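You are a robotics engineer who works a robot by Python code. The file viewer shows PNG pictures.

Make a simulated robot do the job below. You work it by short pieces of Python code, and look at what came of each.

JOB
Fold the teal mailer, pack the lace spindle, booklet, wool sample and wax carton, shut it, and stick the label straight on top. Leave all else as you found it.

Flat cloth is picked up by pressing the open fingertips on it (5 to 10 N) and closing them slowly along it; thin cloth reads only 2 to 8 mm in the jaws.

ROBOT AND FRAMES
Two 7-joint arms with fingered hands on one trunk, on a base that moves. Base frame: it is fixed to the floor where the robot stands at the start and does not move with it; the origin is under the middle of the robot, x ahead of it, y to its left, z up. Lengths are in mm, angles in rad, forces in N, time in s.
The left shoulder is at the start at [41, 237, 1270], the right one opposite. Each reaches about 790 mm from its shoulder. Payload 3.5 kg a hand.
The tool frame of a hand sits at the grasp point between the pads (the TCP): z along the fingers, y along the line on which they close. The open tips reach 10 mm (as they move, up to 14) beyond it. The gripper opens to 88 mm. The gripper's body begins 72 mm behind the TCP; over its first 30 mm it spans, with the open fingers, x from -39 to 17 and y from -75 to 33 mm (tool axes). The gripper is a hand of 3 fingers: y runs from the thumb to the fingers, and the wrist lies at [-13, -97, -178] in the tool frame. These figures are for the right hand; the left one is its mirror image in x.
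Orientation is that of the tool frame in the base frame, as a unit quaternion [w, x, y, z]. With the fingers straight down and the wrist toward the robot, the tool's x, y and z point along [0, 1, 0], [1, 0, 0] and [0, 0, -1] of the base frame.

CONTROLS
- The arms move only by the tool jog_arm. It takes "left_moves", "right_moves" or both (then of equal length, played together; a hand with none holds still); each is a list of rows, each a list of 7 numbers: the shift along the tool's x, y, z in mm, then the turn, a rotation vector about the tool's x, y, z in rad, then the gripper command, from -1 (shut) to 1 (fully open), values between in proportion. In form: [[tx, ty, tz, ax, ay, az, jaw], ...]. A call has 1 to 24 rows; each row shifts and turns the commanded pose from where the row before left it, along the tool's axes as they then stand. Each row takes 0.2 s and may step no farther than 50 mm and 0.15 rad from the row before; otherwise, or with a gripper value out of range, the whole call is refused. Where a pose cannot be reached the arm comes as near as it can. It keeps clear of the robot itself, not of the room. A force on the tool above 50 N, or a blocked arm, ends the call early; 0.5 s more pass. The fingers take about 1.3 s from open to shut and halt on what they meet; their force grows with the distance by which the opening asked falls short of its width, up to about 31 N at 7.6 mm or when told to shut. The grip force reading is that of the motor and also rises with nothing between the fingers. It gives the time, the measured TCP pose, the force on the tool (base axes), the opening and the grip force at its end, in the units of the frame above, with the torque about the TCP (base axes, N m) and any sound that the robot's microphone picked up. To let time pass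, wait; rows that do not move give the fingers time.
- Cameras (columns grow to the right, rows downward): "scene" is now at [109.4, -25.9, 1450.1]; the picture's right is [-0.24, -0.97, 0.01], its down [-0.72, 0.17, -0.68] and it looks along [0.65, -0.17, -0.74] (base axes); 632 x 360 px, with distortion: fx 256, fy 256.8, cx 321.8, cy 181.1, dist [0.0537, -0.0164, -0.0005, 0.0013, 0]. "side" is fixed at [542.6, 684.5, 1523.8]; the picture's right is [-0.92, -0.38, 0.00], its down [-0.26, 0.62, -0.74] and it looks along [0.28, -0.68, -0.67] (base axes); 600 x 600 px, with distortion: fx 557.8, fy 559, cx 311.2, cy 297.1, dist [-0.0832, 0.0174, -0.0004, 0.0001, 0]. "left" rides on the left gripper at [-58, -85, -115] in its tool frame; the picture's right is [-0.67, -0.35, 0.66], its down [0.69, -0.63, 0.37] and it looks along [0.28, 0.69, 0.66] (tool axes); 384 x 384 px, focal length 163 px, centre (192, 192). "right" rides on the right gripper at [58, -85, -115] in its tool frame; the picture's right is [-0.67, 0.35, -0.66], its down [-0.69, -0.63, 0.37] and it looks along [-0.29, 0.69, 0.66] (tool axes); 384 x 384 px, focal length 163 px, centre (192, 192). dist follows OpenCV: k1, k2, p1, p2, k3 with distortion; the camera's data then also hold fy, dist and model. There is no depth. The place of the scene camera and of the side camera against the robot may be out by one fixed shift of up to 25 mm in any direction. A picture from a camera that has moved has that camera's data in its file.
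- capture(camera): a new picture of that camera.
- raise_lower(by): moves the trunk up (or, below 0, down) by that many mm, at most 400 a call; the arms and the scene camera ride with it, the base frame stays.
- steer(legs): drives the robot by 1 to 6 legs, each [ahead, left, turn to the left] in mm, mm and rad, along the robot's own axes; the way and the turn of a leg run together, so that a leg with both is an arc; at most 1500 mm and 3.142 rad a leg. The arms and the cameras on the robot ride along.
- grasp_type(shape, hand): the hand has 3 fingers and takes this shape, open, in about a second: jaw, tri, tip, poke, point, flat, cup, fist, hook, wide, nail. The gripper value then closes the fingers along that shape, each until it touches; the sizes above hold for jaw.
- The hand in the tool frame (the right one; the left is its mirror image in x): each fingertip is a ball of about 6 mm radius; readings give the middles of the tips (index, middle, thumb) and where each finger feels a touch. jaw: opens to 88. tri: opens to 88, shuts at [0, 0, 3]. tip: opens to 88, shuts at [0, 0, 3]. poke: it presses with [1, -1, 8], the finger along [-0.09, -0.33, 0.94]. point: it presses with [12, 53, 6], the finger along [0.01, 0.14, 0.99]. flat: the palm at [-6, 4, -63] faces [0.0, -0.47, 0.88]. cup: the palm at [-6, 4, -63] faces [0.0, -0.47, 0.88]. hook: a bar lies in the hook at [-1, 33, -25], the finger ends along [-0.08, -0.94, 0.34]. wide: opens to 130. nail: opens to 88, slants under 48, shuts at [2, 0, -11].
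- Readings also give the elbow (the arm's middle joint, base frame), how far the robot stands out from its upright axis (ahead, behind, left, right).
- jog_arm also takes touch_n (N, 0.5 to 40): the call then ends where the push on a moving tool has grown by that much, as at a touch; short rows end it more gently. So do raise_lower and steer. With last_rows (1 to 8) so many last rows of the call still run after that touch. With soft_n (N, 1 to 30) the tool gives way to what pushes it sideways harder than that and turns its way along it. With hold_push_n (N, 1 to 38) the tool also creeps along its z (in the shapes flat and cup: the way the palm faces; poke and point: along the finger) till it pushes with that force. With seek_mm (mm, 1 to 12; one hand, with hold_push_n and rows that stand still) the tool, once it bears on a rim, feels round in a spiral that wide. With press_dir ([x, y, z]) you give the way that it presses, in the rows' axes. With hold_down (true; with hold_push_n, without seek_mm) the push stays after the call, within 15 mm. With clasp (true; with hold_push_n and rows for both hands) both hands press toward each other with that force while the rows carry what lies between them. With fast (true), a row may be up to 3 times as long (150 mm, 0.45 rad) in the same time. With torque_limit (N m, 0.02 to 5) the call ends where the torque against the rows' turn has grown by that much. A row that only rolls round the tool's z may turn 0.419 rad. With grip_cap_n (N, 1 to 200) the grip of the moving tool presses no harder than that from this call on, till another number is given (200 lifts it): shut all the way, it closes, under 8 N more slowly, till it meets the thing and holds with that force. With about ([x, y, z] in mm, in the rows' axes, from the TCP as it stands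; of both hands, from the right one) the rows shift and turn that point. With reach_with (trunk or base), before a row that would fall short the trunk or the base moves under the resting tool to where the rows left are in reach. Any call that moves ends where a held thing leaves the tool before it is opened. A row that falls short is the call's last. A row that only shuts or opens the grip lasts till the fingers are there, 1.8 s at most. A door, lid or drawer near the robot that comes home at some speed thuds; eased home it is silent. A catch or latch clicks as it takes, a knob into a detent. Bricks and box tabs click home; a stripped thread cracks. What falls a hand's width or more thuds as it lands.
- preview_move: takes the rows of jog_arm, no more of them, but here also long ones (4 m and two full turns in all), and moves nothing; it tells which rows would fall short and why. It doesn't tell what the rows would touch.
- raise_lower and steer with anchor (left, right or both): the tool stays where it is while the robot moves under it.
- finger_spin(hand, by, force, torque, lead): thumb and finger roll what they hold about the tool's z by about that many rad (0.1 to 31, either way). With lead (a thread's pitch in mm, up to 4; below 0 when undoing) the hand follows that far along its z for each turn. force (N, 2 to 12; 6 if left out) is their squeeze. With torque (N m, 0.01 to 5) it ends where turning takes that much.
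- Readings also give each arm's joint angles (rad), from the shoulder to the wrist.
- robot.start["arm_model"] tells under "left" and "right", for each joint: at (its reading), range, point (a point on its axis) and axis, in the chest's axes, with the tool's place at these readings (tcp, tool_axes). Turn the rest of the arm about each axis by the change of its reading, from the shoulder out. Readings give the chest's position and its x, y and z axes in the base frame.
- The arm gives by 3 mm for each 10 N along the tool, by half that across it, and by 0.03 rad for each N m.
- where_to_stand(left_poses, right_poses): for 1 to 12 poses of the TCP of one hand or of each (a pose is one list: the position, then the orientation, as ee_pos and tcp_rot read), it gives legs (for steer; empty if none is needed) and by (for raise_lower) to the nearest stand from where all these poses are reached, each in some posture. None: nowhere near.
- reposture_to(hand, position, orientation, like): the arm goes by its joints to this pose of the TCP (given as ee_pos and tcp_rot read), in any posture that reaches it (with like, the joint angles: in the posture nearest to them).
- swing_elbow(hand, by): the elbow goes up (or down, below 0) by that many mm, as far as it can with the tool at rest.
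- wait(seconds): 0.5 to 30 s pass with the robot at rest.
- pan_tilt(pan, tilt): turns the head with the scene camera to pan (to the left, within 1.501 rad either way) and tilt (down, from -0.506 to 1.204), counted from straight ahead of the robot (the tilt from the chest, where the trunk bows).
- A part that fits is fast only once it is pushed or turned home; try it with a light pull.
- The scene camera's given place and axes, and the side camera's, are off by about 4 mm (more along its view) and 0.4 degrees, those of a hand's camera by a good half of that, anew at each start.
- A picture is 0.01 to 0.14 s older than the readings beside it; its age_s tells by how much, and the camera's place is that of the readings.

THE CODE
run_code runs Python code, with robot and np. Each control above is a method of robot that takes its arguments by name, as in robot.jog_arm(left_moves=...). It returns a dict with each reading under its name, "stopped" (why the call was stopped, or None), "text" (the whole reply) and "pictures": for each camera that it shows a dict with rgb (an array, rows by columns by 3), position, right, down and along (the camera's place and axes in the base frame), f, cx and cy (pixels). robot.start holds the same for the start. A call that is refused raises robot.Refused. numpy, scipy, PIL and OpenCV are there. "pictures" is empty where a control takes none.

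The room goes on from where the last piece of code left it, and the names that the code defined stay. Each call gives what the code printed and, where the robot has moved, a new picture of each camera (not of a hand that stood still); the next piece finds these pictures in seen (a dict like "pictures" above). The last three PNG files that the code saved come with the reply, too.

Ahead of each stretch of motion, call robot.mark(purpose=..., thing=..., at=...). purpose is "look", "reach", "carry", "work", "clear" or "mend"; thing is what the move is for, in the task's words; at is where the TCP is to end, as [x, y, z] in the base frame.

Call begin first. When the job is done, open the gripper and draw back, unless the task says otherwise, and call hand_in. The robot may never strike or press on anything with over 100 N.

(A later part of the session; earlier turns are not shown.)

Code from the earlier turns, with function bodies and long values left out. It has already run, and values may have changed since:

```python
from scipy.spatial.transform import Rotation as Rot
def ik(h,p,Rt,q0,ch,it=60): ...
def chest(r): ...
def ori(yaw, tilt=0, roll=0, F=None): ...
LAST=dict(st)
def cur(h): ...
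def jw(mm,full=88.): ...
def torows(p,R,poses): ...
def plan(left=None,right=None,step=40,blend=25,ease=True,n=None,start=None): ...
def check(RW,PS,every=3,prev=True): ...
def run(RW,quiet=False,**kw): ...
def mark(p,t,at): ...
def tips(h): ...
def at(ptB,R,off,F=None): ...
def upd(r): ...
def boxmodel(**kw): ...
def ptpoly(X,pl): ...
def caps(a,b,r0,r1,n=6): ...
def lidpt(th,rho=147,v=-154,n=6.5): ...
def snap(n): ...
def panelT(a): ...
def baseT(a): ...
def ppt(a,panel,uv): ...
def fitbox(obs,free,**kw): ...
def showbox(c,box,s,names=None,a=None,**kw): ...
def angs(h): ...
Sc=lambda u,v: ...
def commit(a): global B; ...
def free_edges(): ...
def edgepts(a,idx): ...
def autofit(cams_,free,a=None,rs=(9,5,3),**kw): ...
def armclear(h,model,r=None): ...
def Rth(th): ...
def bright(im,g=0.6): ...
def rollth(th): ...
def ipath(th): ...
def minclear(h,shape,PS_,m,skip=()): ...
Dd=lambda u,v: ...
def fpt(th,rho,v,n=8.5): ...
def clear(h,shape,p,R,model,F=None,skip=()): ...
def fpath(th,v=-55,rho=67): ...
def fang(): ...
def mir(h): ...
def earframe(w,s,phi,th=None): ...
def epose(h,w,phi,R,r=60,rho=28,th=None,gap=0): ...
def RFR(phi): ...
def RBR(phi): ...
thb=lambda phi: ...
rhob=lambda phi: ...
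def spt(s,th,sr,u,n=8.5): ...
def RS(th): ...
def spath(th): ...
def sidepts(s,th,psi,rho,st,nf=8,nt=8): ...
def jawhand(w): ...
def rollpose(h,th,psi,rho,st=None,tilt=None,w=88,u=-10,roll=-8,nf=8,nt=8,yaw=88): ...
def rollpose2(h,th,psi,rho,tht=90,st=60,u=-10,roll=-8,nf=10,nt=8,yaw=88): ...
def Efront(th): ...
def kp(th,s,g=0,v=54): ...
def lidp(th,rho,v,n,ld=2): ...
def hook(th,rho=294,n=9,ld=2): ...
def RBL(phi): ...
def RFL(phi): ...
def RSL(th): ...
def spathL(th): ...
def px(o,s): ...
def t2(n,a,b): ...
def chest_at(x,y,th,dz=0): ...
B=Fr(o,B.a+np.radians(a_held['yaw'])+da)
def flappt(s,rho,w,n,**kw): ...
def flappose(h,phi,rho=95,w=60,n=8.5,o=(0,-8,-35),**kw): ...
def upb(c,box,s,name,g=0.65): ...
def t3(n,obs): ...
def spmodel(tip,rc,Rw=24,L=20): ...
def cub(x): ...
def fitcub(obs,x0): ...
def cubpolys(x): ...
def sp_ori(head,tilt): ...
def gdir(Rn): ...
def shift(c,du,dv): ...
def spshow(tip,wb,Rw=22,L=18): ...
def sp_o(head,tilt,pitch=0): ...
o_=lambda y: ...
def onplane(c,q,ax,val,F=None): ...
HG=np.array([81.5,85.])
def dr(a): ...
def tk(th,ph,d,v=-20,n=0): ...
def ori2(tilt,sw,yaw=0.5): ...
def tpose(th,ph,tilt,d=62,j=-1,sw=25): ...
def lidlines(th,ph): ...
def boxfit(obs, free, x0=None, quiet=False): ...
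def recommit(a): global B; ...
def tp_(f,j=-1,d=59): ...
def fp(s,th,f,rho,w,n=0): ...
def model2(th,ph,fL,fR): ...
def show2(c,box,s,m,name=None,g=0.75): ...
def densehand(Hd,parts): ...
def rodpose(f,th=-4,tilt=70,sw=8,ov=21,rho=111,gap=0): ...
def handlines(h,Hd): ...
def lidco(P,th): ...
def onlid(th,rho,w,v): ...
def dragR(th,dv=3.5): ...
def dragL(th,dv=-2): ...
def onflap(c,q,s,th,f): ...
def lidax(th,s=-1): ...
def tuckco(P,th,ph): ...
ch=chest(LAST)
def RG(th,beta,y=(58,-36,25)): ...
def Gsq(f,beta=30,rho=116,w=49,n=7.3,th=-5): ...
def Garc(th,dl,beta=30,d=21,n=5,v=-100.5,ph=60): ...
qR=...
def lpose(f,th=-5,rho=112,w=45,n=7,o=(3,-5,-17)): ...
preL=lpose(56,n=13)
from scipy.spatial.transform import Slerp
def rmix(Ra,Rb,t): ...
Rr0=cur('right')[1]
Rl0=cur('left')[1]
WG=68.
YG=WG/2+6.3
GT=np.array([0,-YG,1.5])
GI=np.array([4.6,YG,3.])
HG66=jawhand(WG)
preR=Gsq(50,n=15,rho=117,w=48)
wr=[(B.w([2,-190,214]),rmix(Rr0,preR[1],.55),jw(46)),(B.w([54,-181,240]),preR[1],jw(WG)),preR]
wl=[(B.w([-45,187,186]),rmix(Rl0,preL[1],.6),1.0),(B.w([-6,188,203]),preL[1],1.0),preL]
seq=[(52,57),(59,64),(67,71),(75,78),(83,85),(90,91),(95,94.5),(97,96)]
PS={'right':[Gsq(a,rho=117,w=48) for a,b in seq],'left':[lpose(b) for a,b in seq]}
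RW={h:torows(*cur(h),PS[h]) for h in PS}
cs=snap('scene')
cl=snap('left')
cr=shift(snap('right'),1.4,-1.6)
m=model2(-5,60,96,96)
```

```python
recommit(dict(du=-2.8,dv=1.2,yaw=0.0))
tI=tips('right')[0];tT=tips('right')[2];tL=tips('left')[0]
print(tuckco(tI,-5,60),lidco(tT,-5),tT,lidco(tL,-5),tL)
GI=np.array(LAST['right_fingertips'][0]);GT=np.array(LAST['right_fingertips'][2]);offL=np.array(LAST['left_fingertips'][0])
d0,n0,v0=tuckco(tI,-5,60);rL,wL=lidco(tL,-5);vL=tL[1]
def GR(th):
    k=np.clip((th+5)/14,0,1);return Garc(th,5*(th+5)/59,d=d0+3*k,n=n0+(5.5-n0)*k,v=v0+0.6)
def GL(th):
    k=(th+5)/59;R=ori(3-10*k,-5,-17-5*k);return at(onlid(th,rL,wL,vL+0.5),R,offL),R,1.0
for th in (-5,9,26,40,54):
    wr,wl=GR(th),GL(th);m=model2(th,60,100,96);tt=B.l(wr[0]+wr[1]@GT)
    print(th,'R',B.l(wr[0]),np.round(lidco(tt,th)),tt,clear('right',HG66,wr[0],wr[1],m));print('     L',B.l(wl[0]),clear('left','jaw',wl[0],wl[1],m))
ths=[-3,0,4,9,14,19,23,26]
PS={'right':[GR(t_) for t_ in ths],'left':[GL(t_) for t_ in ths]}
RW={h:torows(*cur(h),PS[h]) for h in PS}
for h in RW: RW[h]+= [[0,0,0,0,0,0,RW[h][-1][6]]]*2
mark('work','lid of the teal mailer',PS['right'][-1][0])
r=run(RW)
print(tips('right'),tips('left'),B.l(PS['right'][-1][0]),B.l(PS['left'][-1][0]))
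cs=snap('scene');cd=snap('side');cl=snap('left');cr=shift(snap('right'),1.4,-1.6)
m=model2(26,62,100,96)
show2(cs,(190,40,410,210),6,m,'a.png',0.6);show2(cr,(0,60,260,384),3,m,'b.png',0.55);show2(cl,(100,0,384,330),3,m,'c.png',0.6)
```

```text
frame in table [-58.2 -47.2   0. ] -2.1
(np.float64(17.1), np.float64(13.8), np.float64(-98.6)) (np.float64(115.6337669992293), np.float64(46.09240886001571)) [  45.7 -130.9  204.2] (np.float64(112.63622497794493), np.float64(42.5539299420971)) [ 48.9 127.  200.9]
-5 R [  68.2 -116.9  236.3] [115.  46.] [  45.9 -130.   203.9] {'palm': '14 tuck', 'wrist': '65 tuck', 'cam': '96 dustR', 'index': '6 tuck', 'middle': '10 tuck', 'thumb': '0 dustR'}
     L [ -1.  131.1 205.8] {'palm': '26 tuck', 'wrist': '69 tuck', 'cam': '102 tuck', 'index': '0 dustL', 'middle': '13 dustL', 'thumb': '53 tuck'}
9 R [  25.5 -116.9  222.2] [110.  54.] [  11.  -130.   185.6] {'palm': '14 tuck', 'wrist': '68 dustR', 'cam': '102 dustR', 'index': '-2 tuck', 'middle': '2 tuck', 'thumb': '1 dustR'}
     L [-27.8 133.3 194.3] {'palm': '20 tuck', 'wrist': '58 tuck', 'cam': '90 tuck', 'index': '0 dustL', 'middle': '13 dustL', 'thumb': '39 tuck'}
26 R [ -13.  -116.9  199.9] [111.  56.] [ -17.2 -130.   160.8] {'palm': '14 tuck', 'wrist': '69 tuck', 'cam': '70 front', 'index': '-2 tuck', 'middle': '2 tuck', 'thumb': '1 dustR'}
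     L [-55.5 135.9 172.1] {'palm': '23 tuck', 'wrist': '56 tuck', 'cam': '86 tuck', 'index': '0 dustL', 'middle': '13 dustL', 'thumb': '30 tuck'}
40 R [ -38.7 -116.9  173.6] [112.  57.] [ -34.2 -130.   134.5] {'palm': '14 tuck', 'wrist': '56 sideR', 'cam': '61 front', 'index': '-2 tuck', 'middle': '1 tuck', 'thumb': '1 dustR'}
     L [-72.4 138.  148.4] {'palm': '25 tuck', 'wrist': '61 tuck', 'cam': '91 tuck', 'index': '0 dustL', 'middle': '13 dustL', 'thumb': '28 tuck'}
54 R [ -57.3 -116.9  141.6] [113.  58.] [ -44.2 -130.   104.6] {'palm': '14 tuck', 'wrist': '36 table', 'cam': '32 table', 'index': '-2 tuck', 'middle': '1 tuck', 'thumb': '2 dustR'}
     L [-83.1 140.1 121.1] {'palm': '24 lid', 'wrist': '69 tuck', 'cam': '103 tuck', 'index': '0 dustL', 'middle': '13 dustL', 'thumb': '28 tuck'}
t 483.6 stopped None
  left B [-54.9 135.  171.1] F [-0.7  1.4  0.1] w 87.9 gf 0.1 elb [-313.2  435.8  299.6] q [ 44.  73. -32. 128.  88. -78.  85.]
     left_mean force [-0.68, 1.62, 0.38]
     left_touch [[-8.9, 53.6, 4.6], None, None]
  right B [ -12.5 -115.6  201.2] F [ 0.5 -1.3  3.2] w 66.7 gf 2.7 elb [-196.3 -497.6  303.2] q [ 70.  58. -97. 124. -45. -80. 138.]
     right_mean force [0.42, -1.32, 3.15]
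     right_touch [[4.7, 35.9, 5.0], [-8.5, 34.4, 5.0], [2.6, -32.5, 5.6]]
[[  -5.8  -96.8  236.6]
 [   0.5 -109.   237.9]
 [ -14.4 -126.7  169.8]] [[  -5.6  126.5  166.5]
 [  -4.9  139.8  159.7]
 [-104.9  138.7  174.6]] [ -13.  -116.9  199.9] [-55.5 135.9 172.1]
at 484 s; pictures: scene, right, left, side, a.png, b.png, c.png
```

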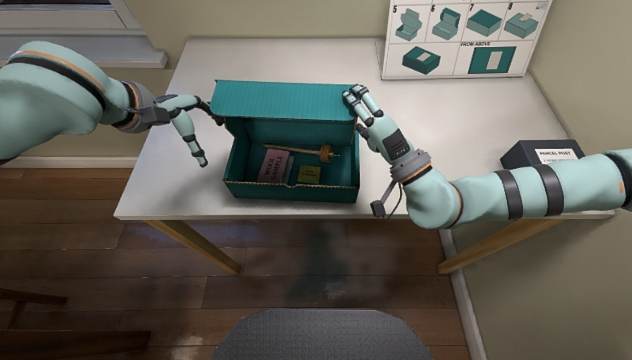

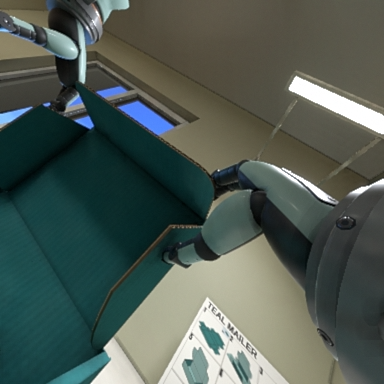

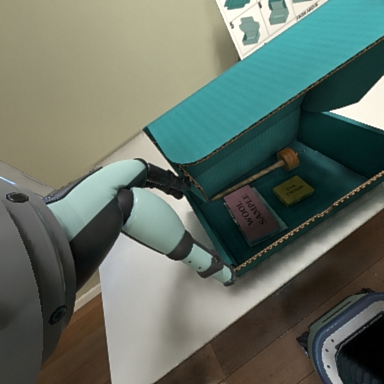

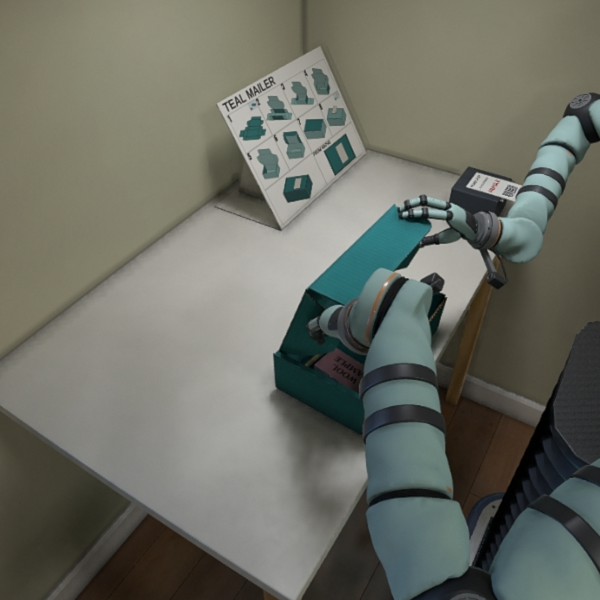

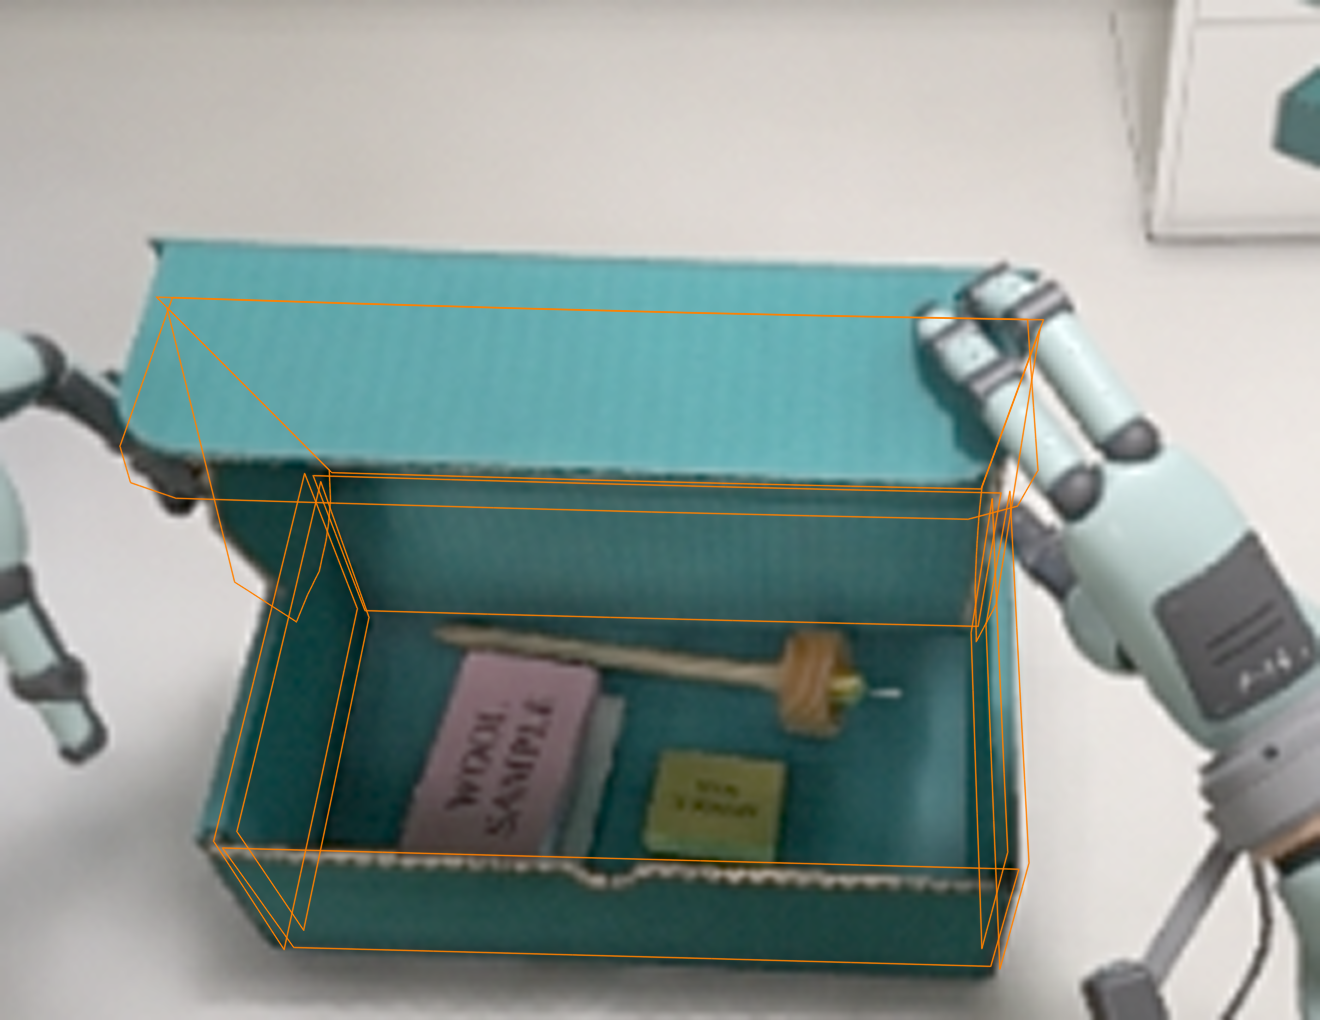

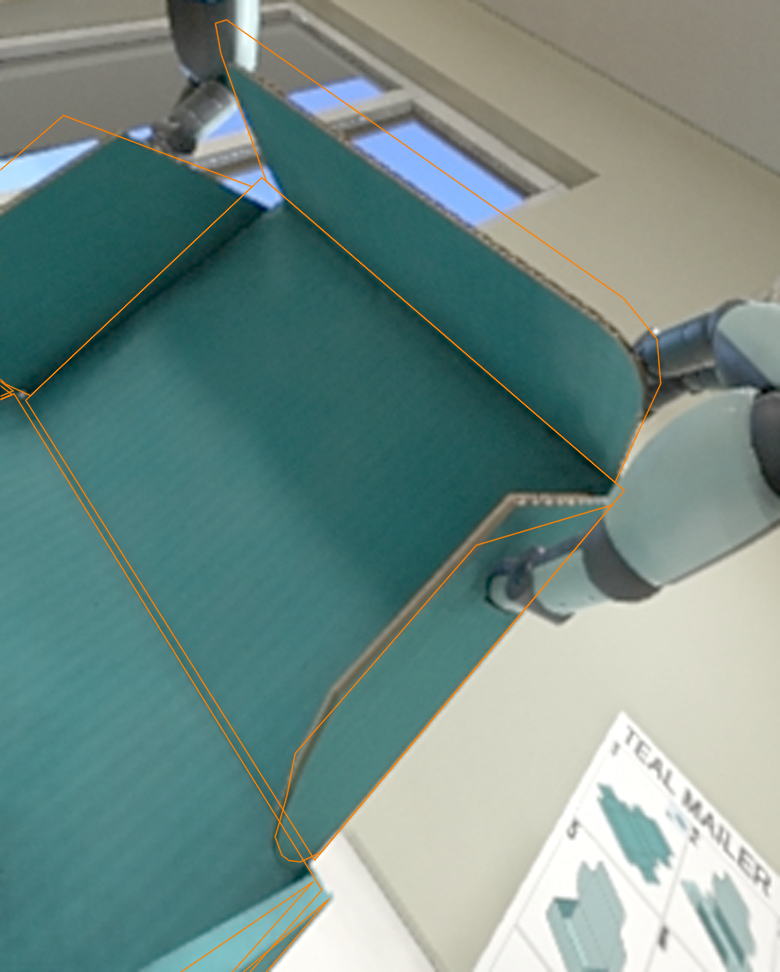

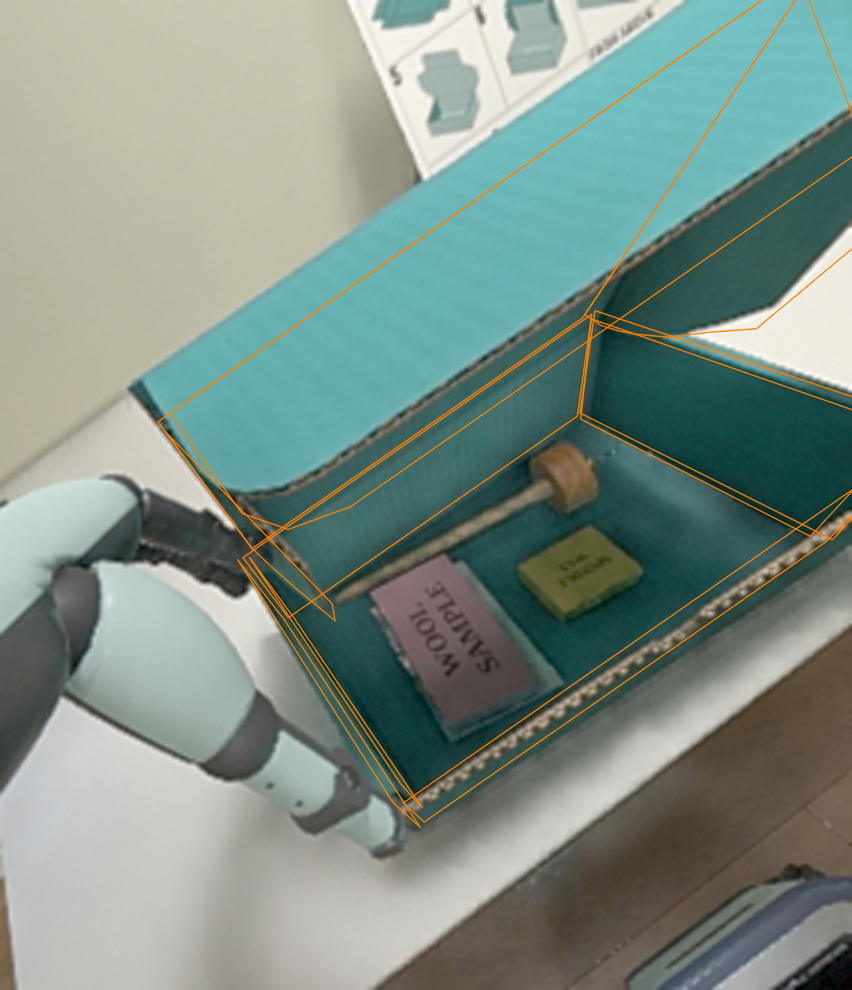

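```python
a_=px((190,40),6);b_=px((0,60),3);c_=px((100,0),3)
obs=[(cs,'frontL',a_(207,852)),(cs,'botL',a_(280,950)),(cs,'botR',a_(995,975)),(cs,'frontR',a_(1016,888)),(cs,'lidL',a_(152,241)),
     (cr,'lidL',b_(280,207)),(cr,'ftopR',b_(512,497)),(cr,'flowR',b_(332,692)),(cr,'ftopL',b_(125,134)),(cr,'backR',b_(326,893)),
     (cl,'lidL',c_(133,386)),(cl,'frontL',c_(405,812)),(cl,'flowR',c_(775,305)),(cs,'tuckL',a_(140,440))]
a=boxfit(obs,['du','dv','yaw','th','ph','fL','fR'],dict(th=20,ph=68,fL=100,fR=95))
tt=tips('right');tl=tips('left')[0]
print(lidco(tt[2]-[a['du'],0,0],a['th']),lidco(tl-[a['du'],0,0],a['th']),tuckco(tt[0]-[a['du'],0,0],a['th'],a['ph']))
upb(cs,(215,115,375,210),8,'a.png',0.55);upb(cd,(255,190,460,440),5,'b.png',0.6)
```

```text
{'du': -5.6, 'dv': 0.6, 'yaw': -1.1, 'th': 19.1, 'ph': 75.3, 'fL': 104.6, 'fR': 97.7} res [1.3 1.2 2.4 0.8 1.1 3.5 0.7 0.5 0.4 0.4 0.9 0.8 2.6 0.9]
(np.float64(109.71111472345561), np.float64(57.593007806378154)) (np.float64(103.63475467457422), np.float64(50.33010519597643)) (np.float64(29.5), np.float64(3.7), np.float64(-96.8))
at 484 s; pictures: a.png, b.png
```

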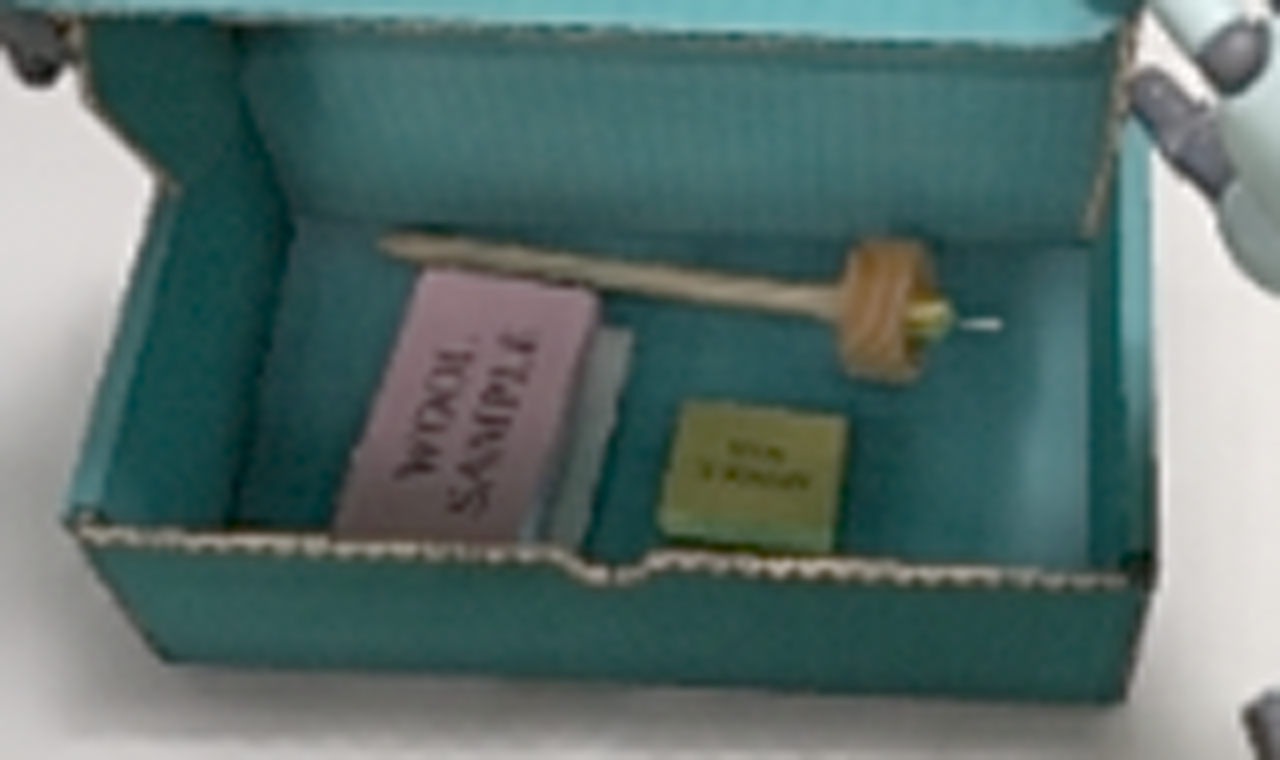

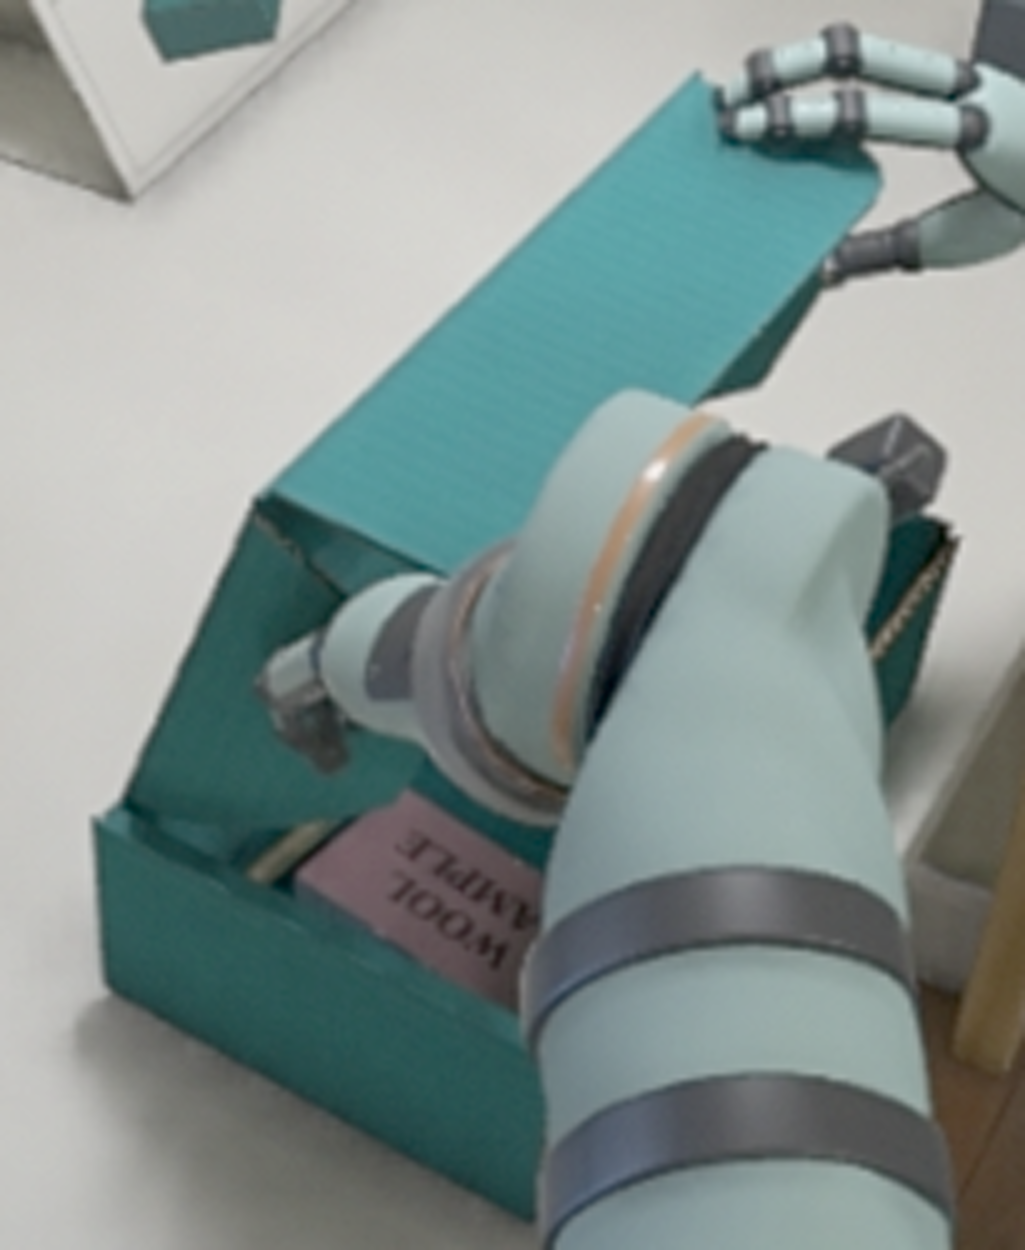

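```python
recommit(dict(du=-4.2,dv=0.6,yaw=-0.8))
TH0=19.3
def rotH(p,R,dth,Fm=None):
    Rm=B.R@Rot.from_euler('y',-dth,degrees=True).as_matrix()@B.R.T;c=B.w([HG[0],0,HG[1]]);return c+Rm@(p-c),Rm@R
pR0,RR0=cur('right');pR0=pR0-np.array([0,0,0.8]);tl=tips('left')[0];rL,wL=lidco(tl,TH0);vL=tl[1];offL=np.array(LAST['left_fingertips'][0])
GI=np.array(LAST['right_fingertips'][0]);GT=np.array(LAST['right_fingertips'][2]);aL=angs('left');print(aL,rL,wL,vL)
def GR(th): p,R=rotH(pR0,RR0,th-TH0);return p,R,jw(WG)
def GL(th):
    k=(th-TH0)/25;R=ori(aL[0]-4*k,aL[2],aL[1]-2*k);return at(onlid(th,rL,wL,vL+1.0*k),R,offL),R,1.0
def GR2(th):
    k=(th-44)/15;p,R=GR(th)[:2];c=p+R@GI;R4=GR(44)[1]
    R2=B.R@Rot.from_euler('x',-20*k,degrees=True).as_matrix()@B.R.T@R4
    return c-R2@GI,R2,jw(WG)
qR=np.array(LAST['right_joint angles']);ch=chest(LAST)
for th in (TH0,32,44):
    wr,wl=GR(th),GL(th);m=model2(th,75,103,97);tt=B.l(wr[0]+wr[1]@GT);qR,e1,_,pR=ik('right',wr[0],wr[1],qR,ch)
    print(th,'R',B.l(wr[0]),np.round(lidco(tt,th)),tt,np.round(qR*57.3),clear('right',HG66,wr[0],wr[1],m));print('     L',B.l(wl[0]),clear('left','jaw',wl[0],wl[1],m))
for th in (48,52,56,59):
    wr=GR2(th);m=model2(th,75,89,89);tt=B.l(wr[0]+wr[1]@GT);qR,e1,_,pR=ik('right',wr[0],wr[1],qR,ch)
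    print(th,'R',B.l(wr[0]),tt,np.round(qR*57.3),B.l(pR[5]),clear('right',HG66,wr[0],wr[1],m))
ths=[21,24,28,32,36,40,43,44]
PS={'right':[GR(t_) for t_ in ths],'left':[GL(t_) for t_ in ths]}
RW={h:torows(*cur(h),PS[h]) for h in PS}
for h in RW: RW[h]+= [[0,0,0,0,0,0,RW[h][-1][6]]]*2
```

```text
frame in table [-62.3 -46.4   0. ] -2.9
[ -1.7 -19.6  -5. ] 104.85294527374604 52.92939207178621 125.84896382430875
19.3 R [  -6.6 -116.4  200.4] [109.  57.] [  -8.4 -127.4  169. ] [ 69.  58. -97. 123. -45. -79. 139.] {'palm': '19 tuck', 'wrist': '71 dustR', 'cam': '64 front', 'index': '-5 tuck', 'middle': '-2 tuck', 'thumb': '2 dustR'}
     L [-52.5 133.7 171. ] {'palm': '20 tuck', 'wrist': '62 tuck', 'cam': '97 tuck', 'index': '3 dustL', 'middle': '16 dustL', 'thumb': '35 tuck'}
32 R [ -29.8 -116.4  178.2] [109.  57.] [ -24.7 -127.4  147.2] [ 63.  54. -99. 117. -59. -89. 141.] {'palm': '19 tuck', 'wrist': '54 sideR', 'cam': '51 front', 'index': '-5 tuck', 'middle': '-2 tuck', 'thumb': '2 dustR'}
     L [-68.  136.1 150.3] {'palm': '23 tuck', 'wrist': '63 tuck', 'cam': '97 tuck', 'index': '4 dustL', 'middle': '16 dustL', 'thumb': '32 tuck'}
44 R [ -46.8 -116.4  153. ] [109.  57.] [ -35.3 -127.4  123.8] [  59.   48. -101.  107.  -70.  -97.  143.] {'palm': '19 tuck', 'wrist': '39 sideR', 'cam': '35 table', 'index': '-5 tuck', 'middle': '-2 tuck', 'thumb': '2 dustR'}
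     L [-78.2 138.2 128. ] {'palm': '25 tuck', 'wrist': '66 tuck', 'cam': '102 tuck', 'index': '4 dustL', 'middle': '17 dustL', 'thumb': '31 tuck'}
48 R [ -53.6 -119.5  145.1] [ -42.2 -133.3  117. ] [  61.   50. -104.  109.  -70.  -94.  139.] [-176.3 -257.3   60.7] {'palm': '23 tuck', 'wrist': '48 table', 'cam': '39 table', 'index': '-5 tuck', 'middle': '-2 tuck', 'thumb': '0 dustR'}
52 R [ -59.8 -122.5  137. ] [ -48.3 -138.8  110.3] [  63.   52. -107.  111.  -70.  -92.  134.] [-182.4 -267.5   65.8] {'palm': '26 tuck', 'wrist': '57 table', 'cam': '44 table', 'index': '-5 tuck', 'middle': '-2 tuck', 'thumb': '6 dustR'}
56 R [ -65.2 -125.2  128.8] [ -53.7 -143.9  103.7] [  65.   54. -110.  113.  -69.  -89.  129.] [-187.9 -276.3   71.3] {'palm': '30 tuck', 'wrist': '64 table', 'cam': '49 table', 'index': '-4 tuck', 'middle': '-2 tuck', 'thumb': '10 sideR'}
59 R [ -68.7 -127.1  122.5] [ -57.3 -147.6   98.9] [  66.   55. -112.  115.  -69.  -86.  126.] [-191.4 -281.8   75.8] {'palm': '33 tuck', 'wrist': '69 table', 'cam': '52 table', 'index': '-4 tuck', 'middle': '-2 tuck', 'thumb': '9 sideR'}
at 484 s; pictures: none, as the robot has not moved
```

```python
mark('work','lid of the teal mailer',PS['right'][-1][0])
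r=run(RW,touch_n=8)
print(tips('right'),tips('left'),B.l(PS['right'][-1][0]),B.l(PS['left'][-1][0]))
cs=snap('scene');cd=snap('side');cl=snap('left');cr=shift(snap('right'),1.4,-1.6)
m=model2(44,75,100,96)
show2(cs,(190,70,410,220),6,m,'a.png',0.6);show2(cr,(0,60,260,384),3,m,'b.png',0.5);upb(cd,(255,190,460,440),5,'c.png',0.55)
```

```text
t 486.9 stopped None
  left B [-78.4 139.5 128.9] F [ 0.2  1.4 -0.8] w 84.5 gf 0.0 elb [-344.3  437.7  283.4] q [ 33.  74. -30. 130.  82. -69.  76.]
     left_mean force [0.6, 1.16, -0.6]
     left_touch [[-9.5, 42.5, 7.9], None, None]
  right B [ -47.6 -115.5  153.8] F [ 0.1 -0.7  3. ] w 67.4 gf 0.5 elb [-192.1 -476.3  234.6] q [  59.   48. -102.  107.  -69.  -98.  143.]
     right_mean force [-0.81, -1.36, 2.96]
     right_touch [[6.4, 38.7, 4.9], [-8.9, 34.5, 5.6], [2.7, -36.2, 6.1]]
[[ -58.2  -95.9  190.2]
 [ -52.1 -107.5  193.2]
 [ -33.  -128.8  120.9]] [[ -41.1  128.2  123.9]
 [ -28.3  141.2  117.4]
 [-128.1  146.1  132.2]] [ -46.8 -116.4  153. ] [-78.2 138.2 128. ]
at 487 s; pictures: scene, right, left, side, a.png, b.png, c.png
```

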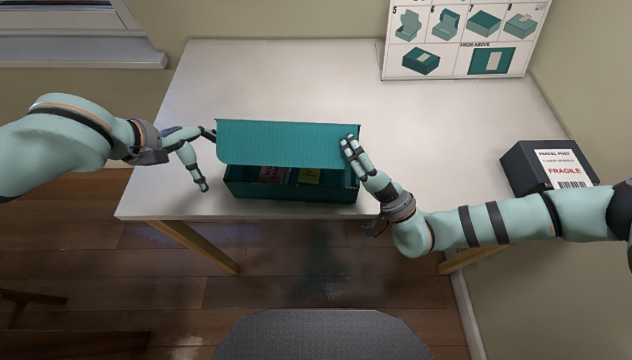

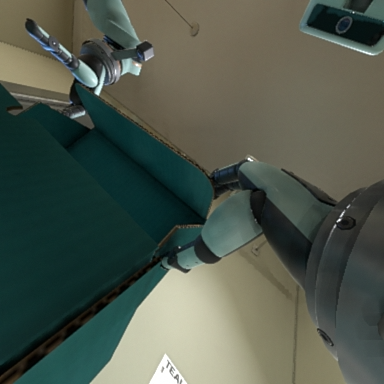

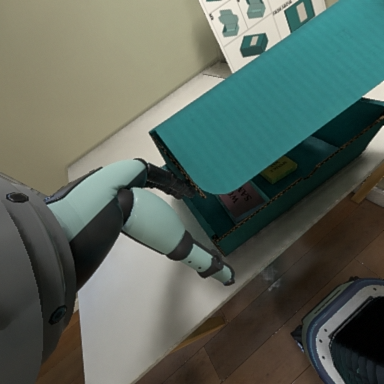

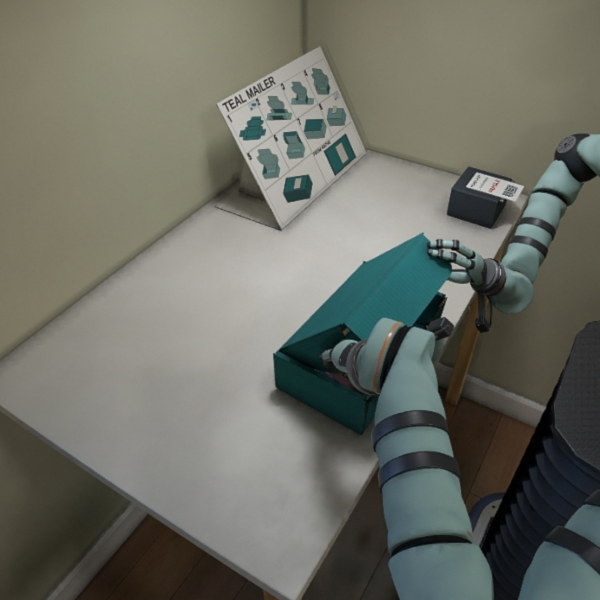

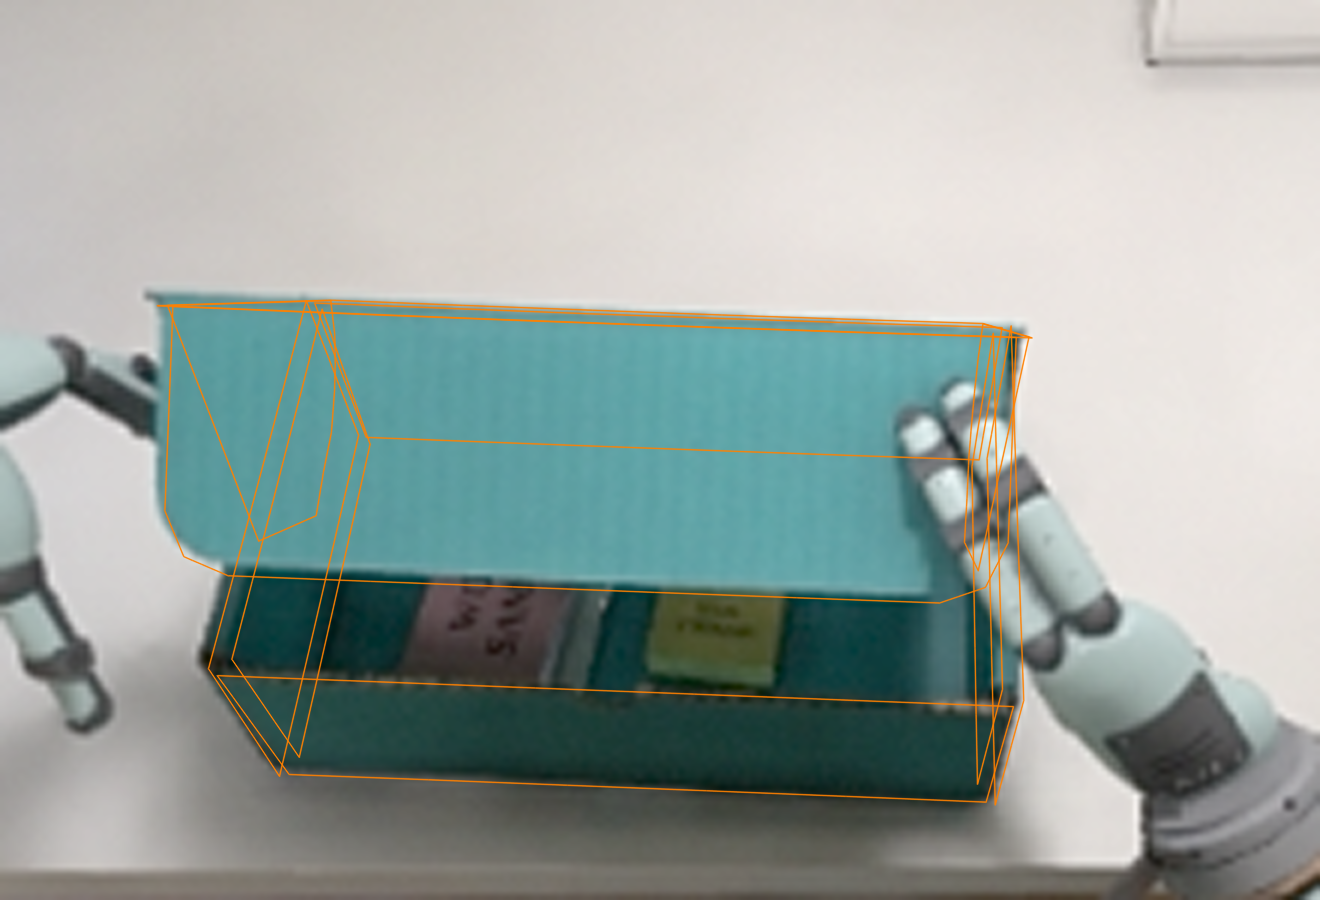

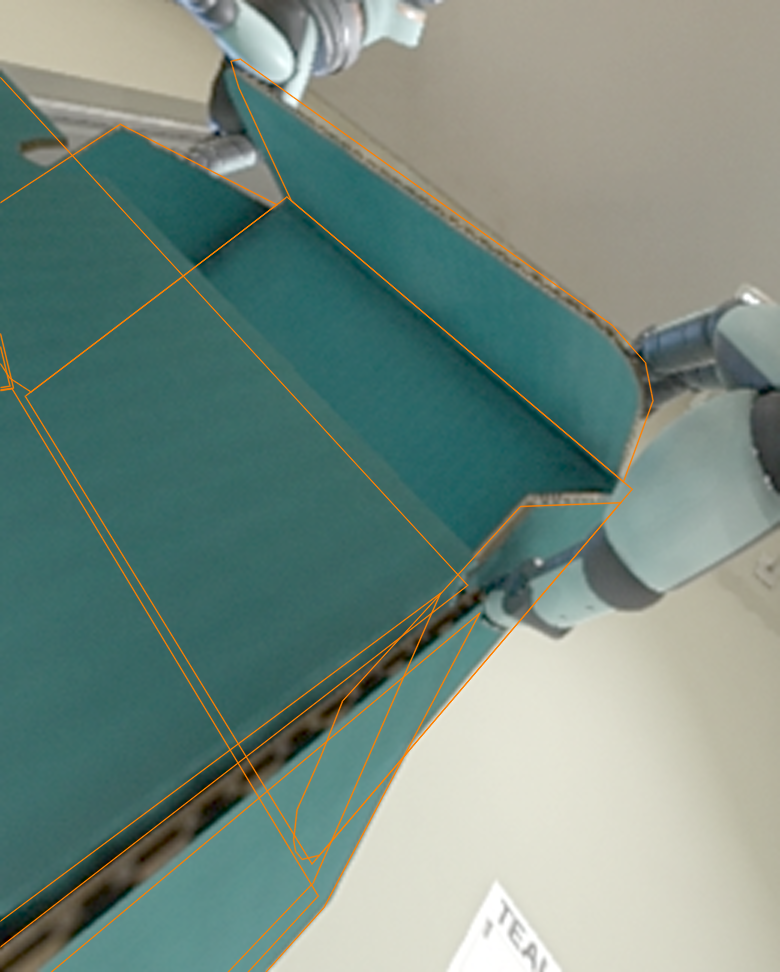

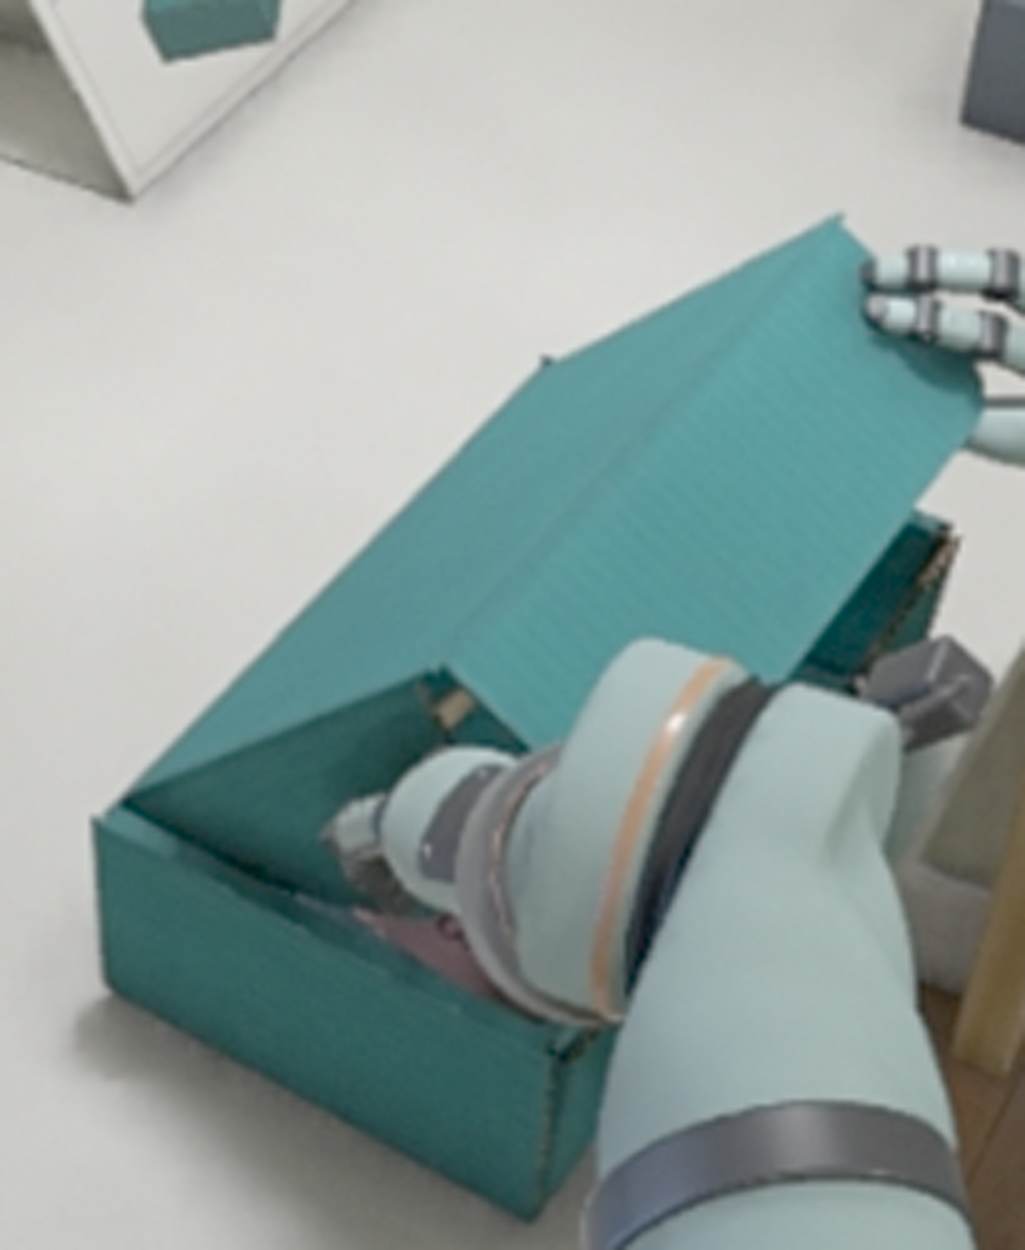

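```python
pR0,RR0=cur('right');pR0=pR0-np.array([0,0,0.8]);TH0=43.3
GI=np.array(LAST['right_fingertips'][0]);GT=np.array(LAST['right_fingertips'][2])
def GR2(th):
    k=(th-TH0)/(60-TH0);p,R=rotH(pR0,RR0,th-TH0);c=p+R@GI
    R2=B.R@Rot.from_euler('x',-21*np.clip((k-0.1)/0.9,0,1),degrees=True).as_matrix()@B.R.T@rotH(pR0,RR0,2*min(1,k*5))[1]
    return c-R2@GI,R2,jw(WG)
RB=ori(-87.5,0,0)
stop=(B.w([97,50,67]),RB,1.0)
wl=[(B.w([-72,176,135]),ori(-12,-4,-18),1.0),(B.w([30,190,135]),ori(-50,-2,-8),1.0),(B.w([108,140,112]),ori(-80,0,0),1.0),(B.w([112,62,80]),RB,1.0),stop]
RWl,PSl=plan(left=wl,step=32,blend=30);n=len(RWl['left']);print(n)
ths=np.interp(np.arange(1,n+1),[0,1,7,9,n],[TH0,45,57.5,60,60])
PS={'left':PSl['left'],'right':[GR2(t_) for t_ in ths]}
RW={h:torows(*cur(h),PS[h]) for h in PS}
for t_,(p,R,j),(pr,Rr,jr) in zip(ths,PS['left'],PS['right']):
    m=model2(t_,75,89,89);print(round(t_),B.l(p),clear('left','jaw',p,R,m),'| R thumb',clear('right',HG66,pr,Rr,m)['thumb'])
for t_ in (36,42,50): print(t_,clear('left','jaw',*stop[:2],model2(t_,60,89,89)))
check(RW,PS,2)
```

```text
19
45 [-75.8 153.5 131.2] {'palm': '37 lid', 'wrist': '79 tuck', 'cam': '109 tuck', 'index': '5 dustL', 'middle': '17 dustL', 'thumb': '43 tuck'} | R thumb -7 dustR
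47 [-67.6 172.7 134.3] {'palm': '48 lid', 'wrist': '94 lid', 'cam': '117 tuck', 'index': '20 dustL', 'middle': '33 dustL', 'thumb': '59 tuck'} | R thumb -3 dustR
49 [-54.7 178.4 135. ] {'palm': '52 lid', 'wrist': '93 lid', 'cam': '118 tuck', 'index': '22 dustL', 'middle': '34 dustL', 'thumb': '65 tuck'} | R thumb 0 dustR
51 [-40.5 180.3 135. ] {'palm': '55 dustL', 'wrist': '91 lid', 'cam': '116 lid', 'index': '21 dustL', 'middle': '32 dustL', 'thumb': '66 lid'} | R thumb 3 dustR
53 [-26.2 182.3 135. ] {'palm': '61 dustL', 'wrist': '93 lid', 'cam': '112 lid', 'index': '19 dustL', 'middle': '30 dustL', 'thumb': '67 lid'} | R thumb 7 dustR
55 [-12.  184.2 135. ] {'palm': '68 lid', 'wrist': '98 lid', 'cam': '111 lid', 'index': '18 dustL', 'middle': '29 dustL', 'thumb': '72 lid'} | R thumb 8 sideR
58 [  2.3 186.2 135. ] {'palm': '75 dustL', 'wrist': '107 lid', 'cam': '112 lid', 'index': '21 lid', 'middle': '30 lid', 'thumb': '78 dustL'} | R thumb 7 sideR
59 [ 16.5 188.1 135. ] {'palm': '82 lid', 'wrist': '116 lid', 'cam': '115 lid', 'index': '25 dustL', 'middle': '33 dustL', 'thumb': '84 lid'} | R thumb 7 sideR
60 [ 30.6 187.3 133.9] {'palm': '86 dustL', 'wrist': '122 lid', 'cam': '118 lid', 'index': '26 lid', 'middle': '34 dustL', 'thumb': '87 dustL'} | R thumb 8 sideR
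60 [ 44.4 180.8 130.8] {'palm': '84 lid', 'wrist': '121 dustL', 'cam': '116 lid', 'index': '25 dustL', 'middle': '31 lid', 'thumb': '84 lid'} | R thumb 8 sideR
60 [ 58.  172.  126.7] {'palm': '82 lid', 'wrist': '119 lid', 'cam': '113 lid', 'index': '24 lid', 'middle': '29 lid', 'thumb': '80 dustL'} | R thumb 8 sideR
60 [ 71.7 163.3 122.7] {'palm': '81 dustL', 'wrist': '117 lid', 'cam': '112 lid', 'index': '26 lid', 'middle': '31 lid', 'thumb': '73 sideL'} | R thumb 8 sideR
60 [ 85.4 154.5 118.7] {'palm': '81 lid', 'wrist': '116 dustL', 'cam': '113 dustL', 'index': '27 lid', 'middle': '34 lid', 'thumb': '65 sideL'} | R thumb 8 sideR
60 [ 98.8 145.3 114.5] {'palm': '82 dustL', 'wrist': '114 lid', 'cam': '114 lid', 'index': '29 lid', 'middle': '38 lid', 'thumb': '56 sideL'} | R thumb 8 sideR
60 [107.3 128.1 107.2] {'palm': '79 lid', 'wrist': '106 dustL', 'cam': '105 lid', 'index': '27 lid', 'middle': '39 lid', 'thumb': '41 sideL'} | R thumb 8 sideR
60 [110.  101.2  96.1] {'palm': '70 lid', 'wrist': '91 lid', 'cam': '86 dustL', 'index': '22 lid', 'middle': '36 lid', 'thumb': '20 sideL'} | R thumb 8 sideR
60 [109.5  73.5  83.7] {'palm': '59 lid', 'wrist': '77 lid', 'cam': '67 dustL', 'index': '18 back', 'middle': '32 back', 'thumb': '16 back'} | R thumb 8 sideR
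60 [102.3  56.7  72.7] {'palm': '45 lid', 'wrist': '65 lid', 'cam': '50 lid', 'index': '9 back', 'middle': '24 back', 'thumb': '9 back'} | R thumb 8 sideR
60 [97. 50. 67.] {'palm': '38 lid', 'wrist': '57 lid', 'cam': '41 dustL', 'index': '2 back', 'middle': '18 back', 'thumb': '3 back'} | R thumb 8 sideR
36 {'palm': '30 lid', 'wrist': '38 lid', 'cam': '-0 dustL', 'index': '2 back', 'middle': '18 back', 'thumb': '3 back'}
42 {'palm': '33 lid', 'wrist': '44 lid', 'cam': '10 dustL', 'index': '2 back', 'middle': '18 back', 'thumb': '3 back'}
50 {'palm': '36 lid', 'wrist': '51 lid', 'cam': '24 dustL', 'index': '2 back', 'middle': '18 back', 'thumb': '3 back'}
left 1 tcp [-67.6 172.7 134.3] err 0 q [ 33.  77. -29. 124.  91. -65.  58.] elb [-351.9  446.7  298.5] wr [-134.5  259.   305.5]
left 3 tcp [-40.5 180.3 135. ] err 0 q [ 38.  73. -30. 115. 100. -68.  40.] elb [-330.8  437.2  289.5] wr [-97.2 270.8 307.7]
left 5 tcp [-12.  184.2 135. ] err 0 q [ 43.  68. -32. 105. 107. -73.  24.] elb [-304.2  422.3  279.5] wr [-57.8 277.6 309.4]
left 7 tcp [ 16.5 188.1 135. ] err 0 q [ 49.  63. -33.  95. 113. -79.   9.] elb [-275.8  403.4  273.3] wr [-18.1 282.3 311.5]
left 9 tcp [ 44.4 180.8 130.8] err 0 q [ 54.  57. -34.  84. 117. -85.  -4.] elb [-246.1  377.9  266.8] wr [ 19.5 276.2 308.2]
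left 11 tcp [ 71.7 163.3 122.7] err 0 q [ 59.  49. -35.  73. 119. -90. -17.] elb [-216.5  345.1  261.9] wr [ 55.5 260.7 300.1]
left 13 tcp [ 98.8 145.3 114.5] err 0 q [ 65.  42. -35.  60. 121. -95. -30.] elb [-187.6  305.7  265. ] wr [ 91.5 243.2 292.2]
left 15 tcp [110.  101.2  96.1] err 0 q [ 68.  34. -37.  51. 119. -96. -38.] elb [-167.8  263.2  263.4] wr [112.1 198.9 274. ]
left 17 tcp [102.3  56.7  72.7] err 0 q [ 68.  28. -38.  50. 117. -93. -40.] elb [-164.3  238.5  251.4] wr [110.4 154.1 250.6]
left 18 tcp [97. 50. 67.] err 0 q [ 67.  28. -39.  52. 116. -92. -39.] elb [-166.8  239.3  246. ] wr [105.4 147.4 245. ]
right 1 tcp [ -52.9 -117.3  145. ] err 0 q [  60.   48. -103.  106.  -70.  -98.  141.] elb [-192.4 -471.5  235. ] wr [-172.1 -252.    50.6]
right 3 tcp [ -59.4 -120.8  136.4] err 0 q [  62.   50. -107.  109.  -71.  -95.  136.] elb [-190.3 -478.   248. ] wr [-178.7 -264.4   56.2]
right 5 tcp [ -65.1 -123.9  127.8] err 0 q [  64.   52. -110.  111.  -70.  -91.  131.] elb [-188.  -483.   260.7] wr [-184.4 -274.9   62.6]
right 7 tcp [ -69.1 -126.3  120.8] err 0 q [  66.   53. -113.  113.  -70.  -88.  127.] elb [-186.1 -485.8  270.5] wr [-188.3 -281.9   68.1]
right 9 tcp [ -70.4 -127.1  118.2] err 0 q [  67.   54. -114.  114.  -70.  -87.  126.] elb [-185.3 -486.7  274.2] wr [-189.7 -284.3   70.3]
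right 11 tcp [ -70.4 -127.1  118.2] err 0 q [  67.   54. -114.  114.  -70.  -87.  126.] elb [-185.3 -486.7  274.2] wr [-189.7 -284.3   70.3]
right 13 tcp [ -70.4 -127.1  118.2] err 0 q [  67.   54. -114.  114.  -70.  -87.  126.] elb [-185.3 -486.7  274.2] wr [-189.7 -284.3   70.3]
right 15 tcp [ -70.4 -127.1  118.2] err 0 q [  67.   54. -114.  114.  -70.  -87.  126.] elb [-185.3 -486.7  274.2] wr [-189.7 -284.3   70.3]
right 17 tcp [ -70.4 -127.1  118.2] err 0 q [  67.   54. -114.  114.  -70.  -87.  126.] elb [-185.3 -486.7  274.2] wr [-189.7 -284.3   70.3]
right 18 tcp [ -70.4 -127.1  118.2] err 0 q [  67.   54. -114.  114.  -70.  -87.  126.] elb [-185.3 -486.7  274.2] wr [-189.7 -284.3   70.3]
every row is in reach
left fingertips at the last pose, as now bent (base frame): [[810.0, 36.0, 865.0], [823.0, 23.0, 865.0], [829.0, 123.0, 868.0]]
right fingertips at the last pose, as now bent (base frame): [[617.0, -34.0, 945.0], [621.0, -44.0, 954.0], [633.0, -93.0, 894.0]]
at 487 s; pictures: scene, side
```

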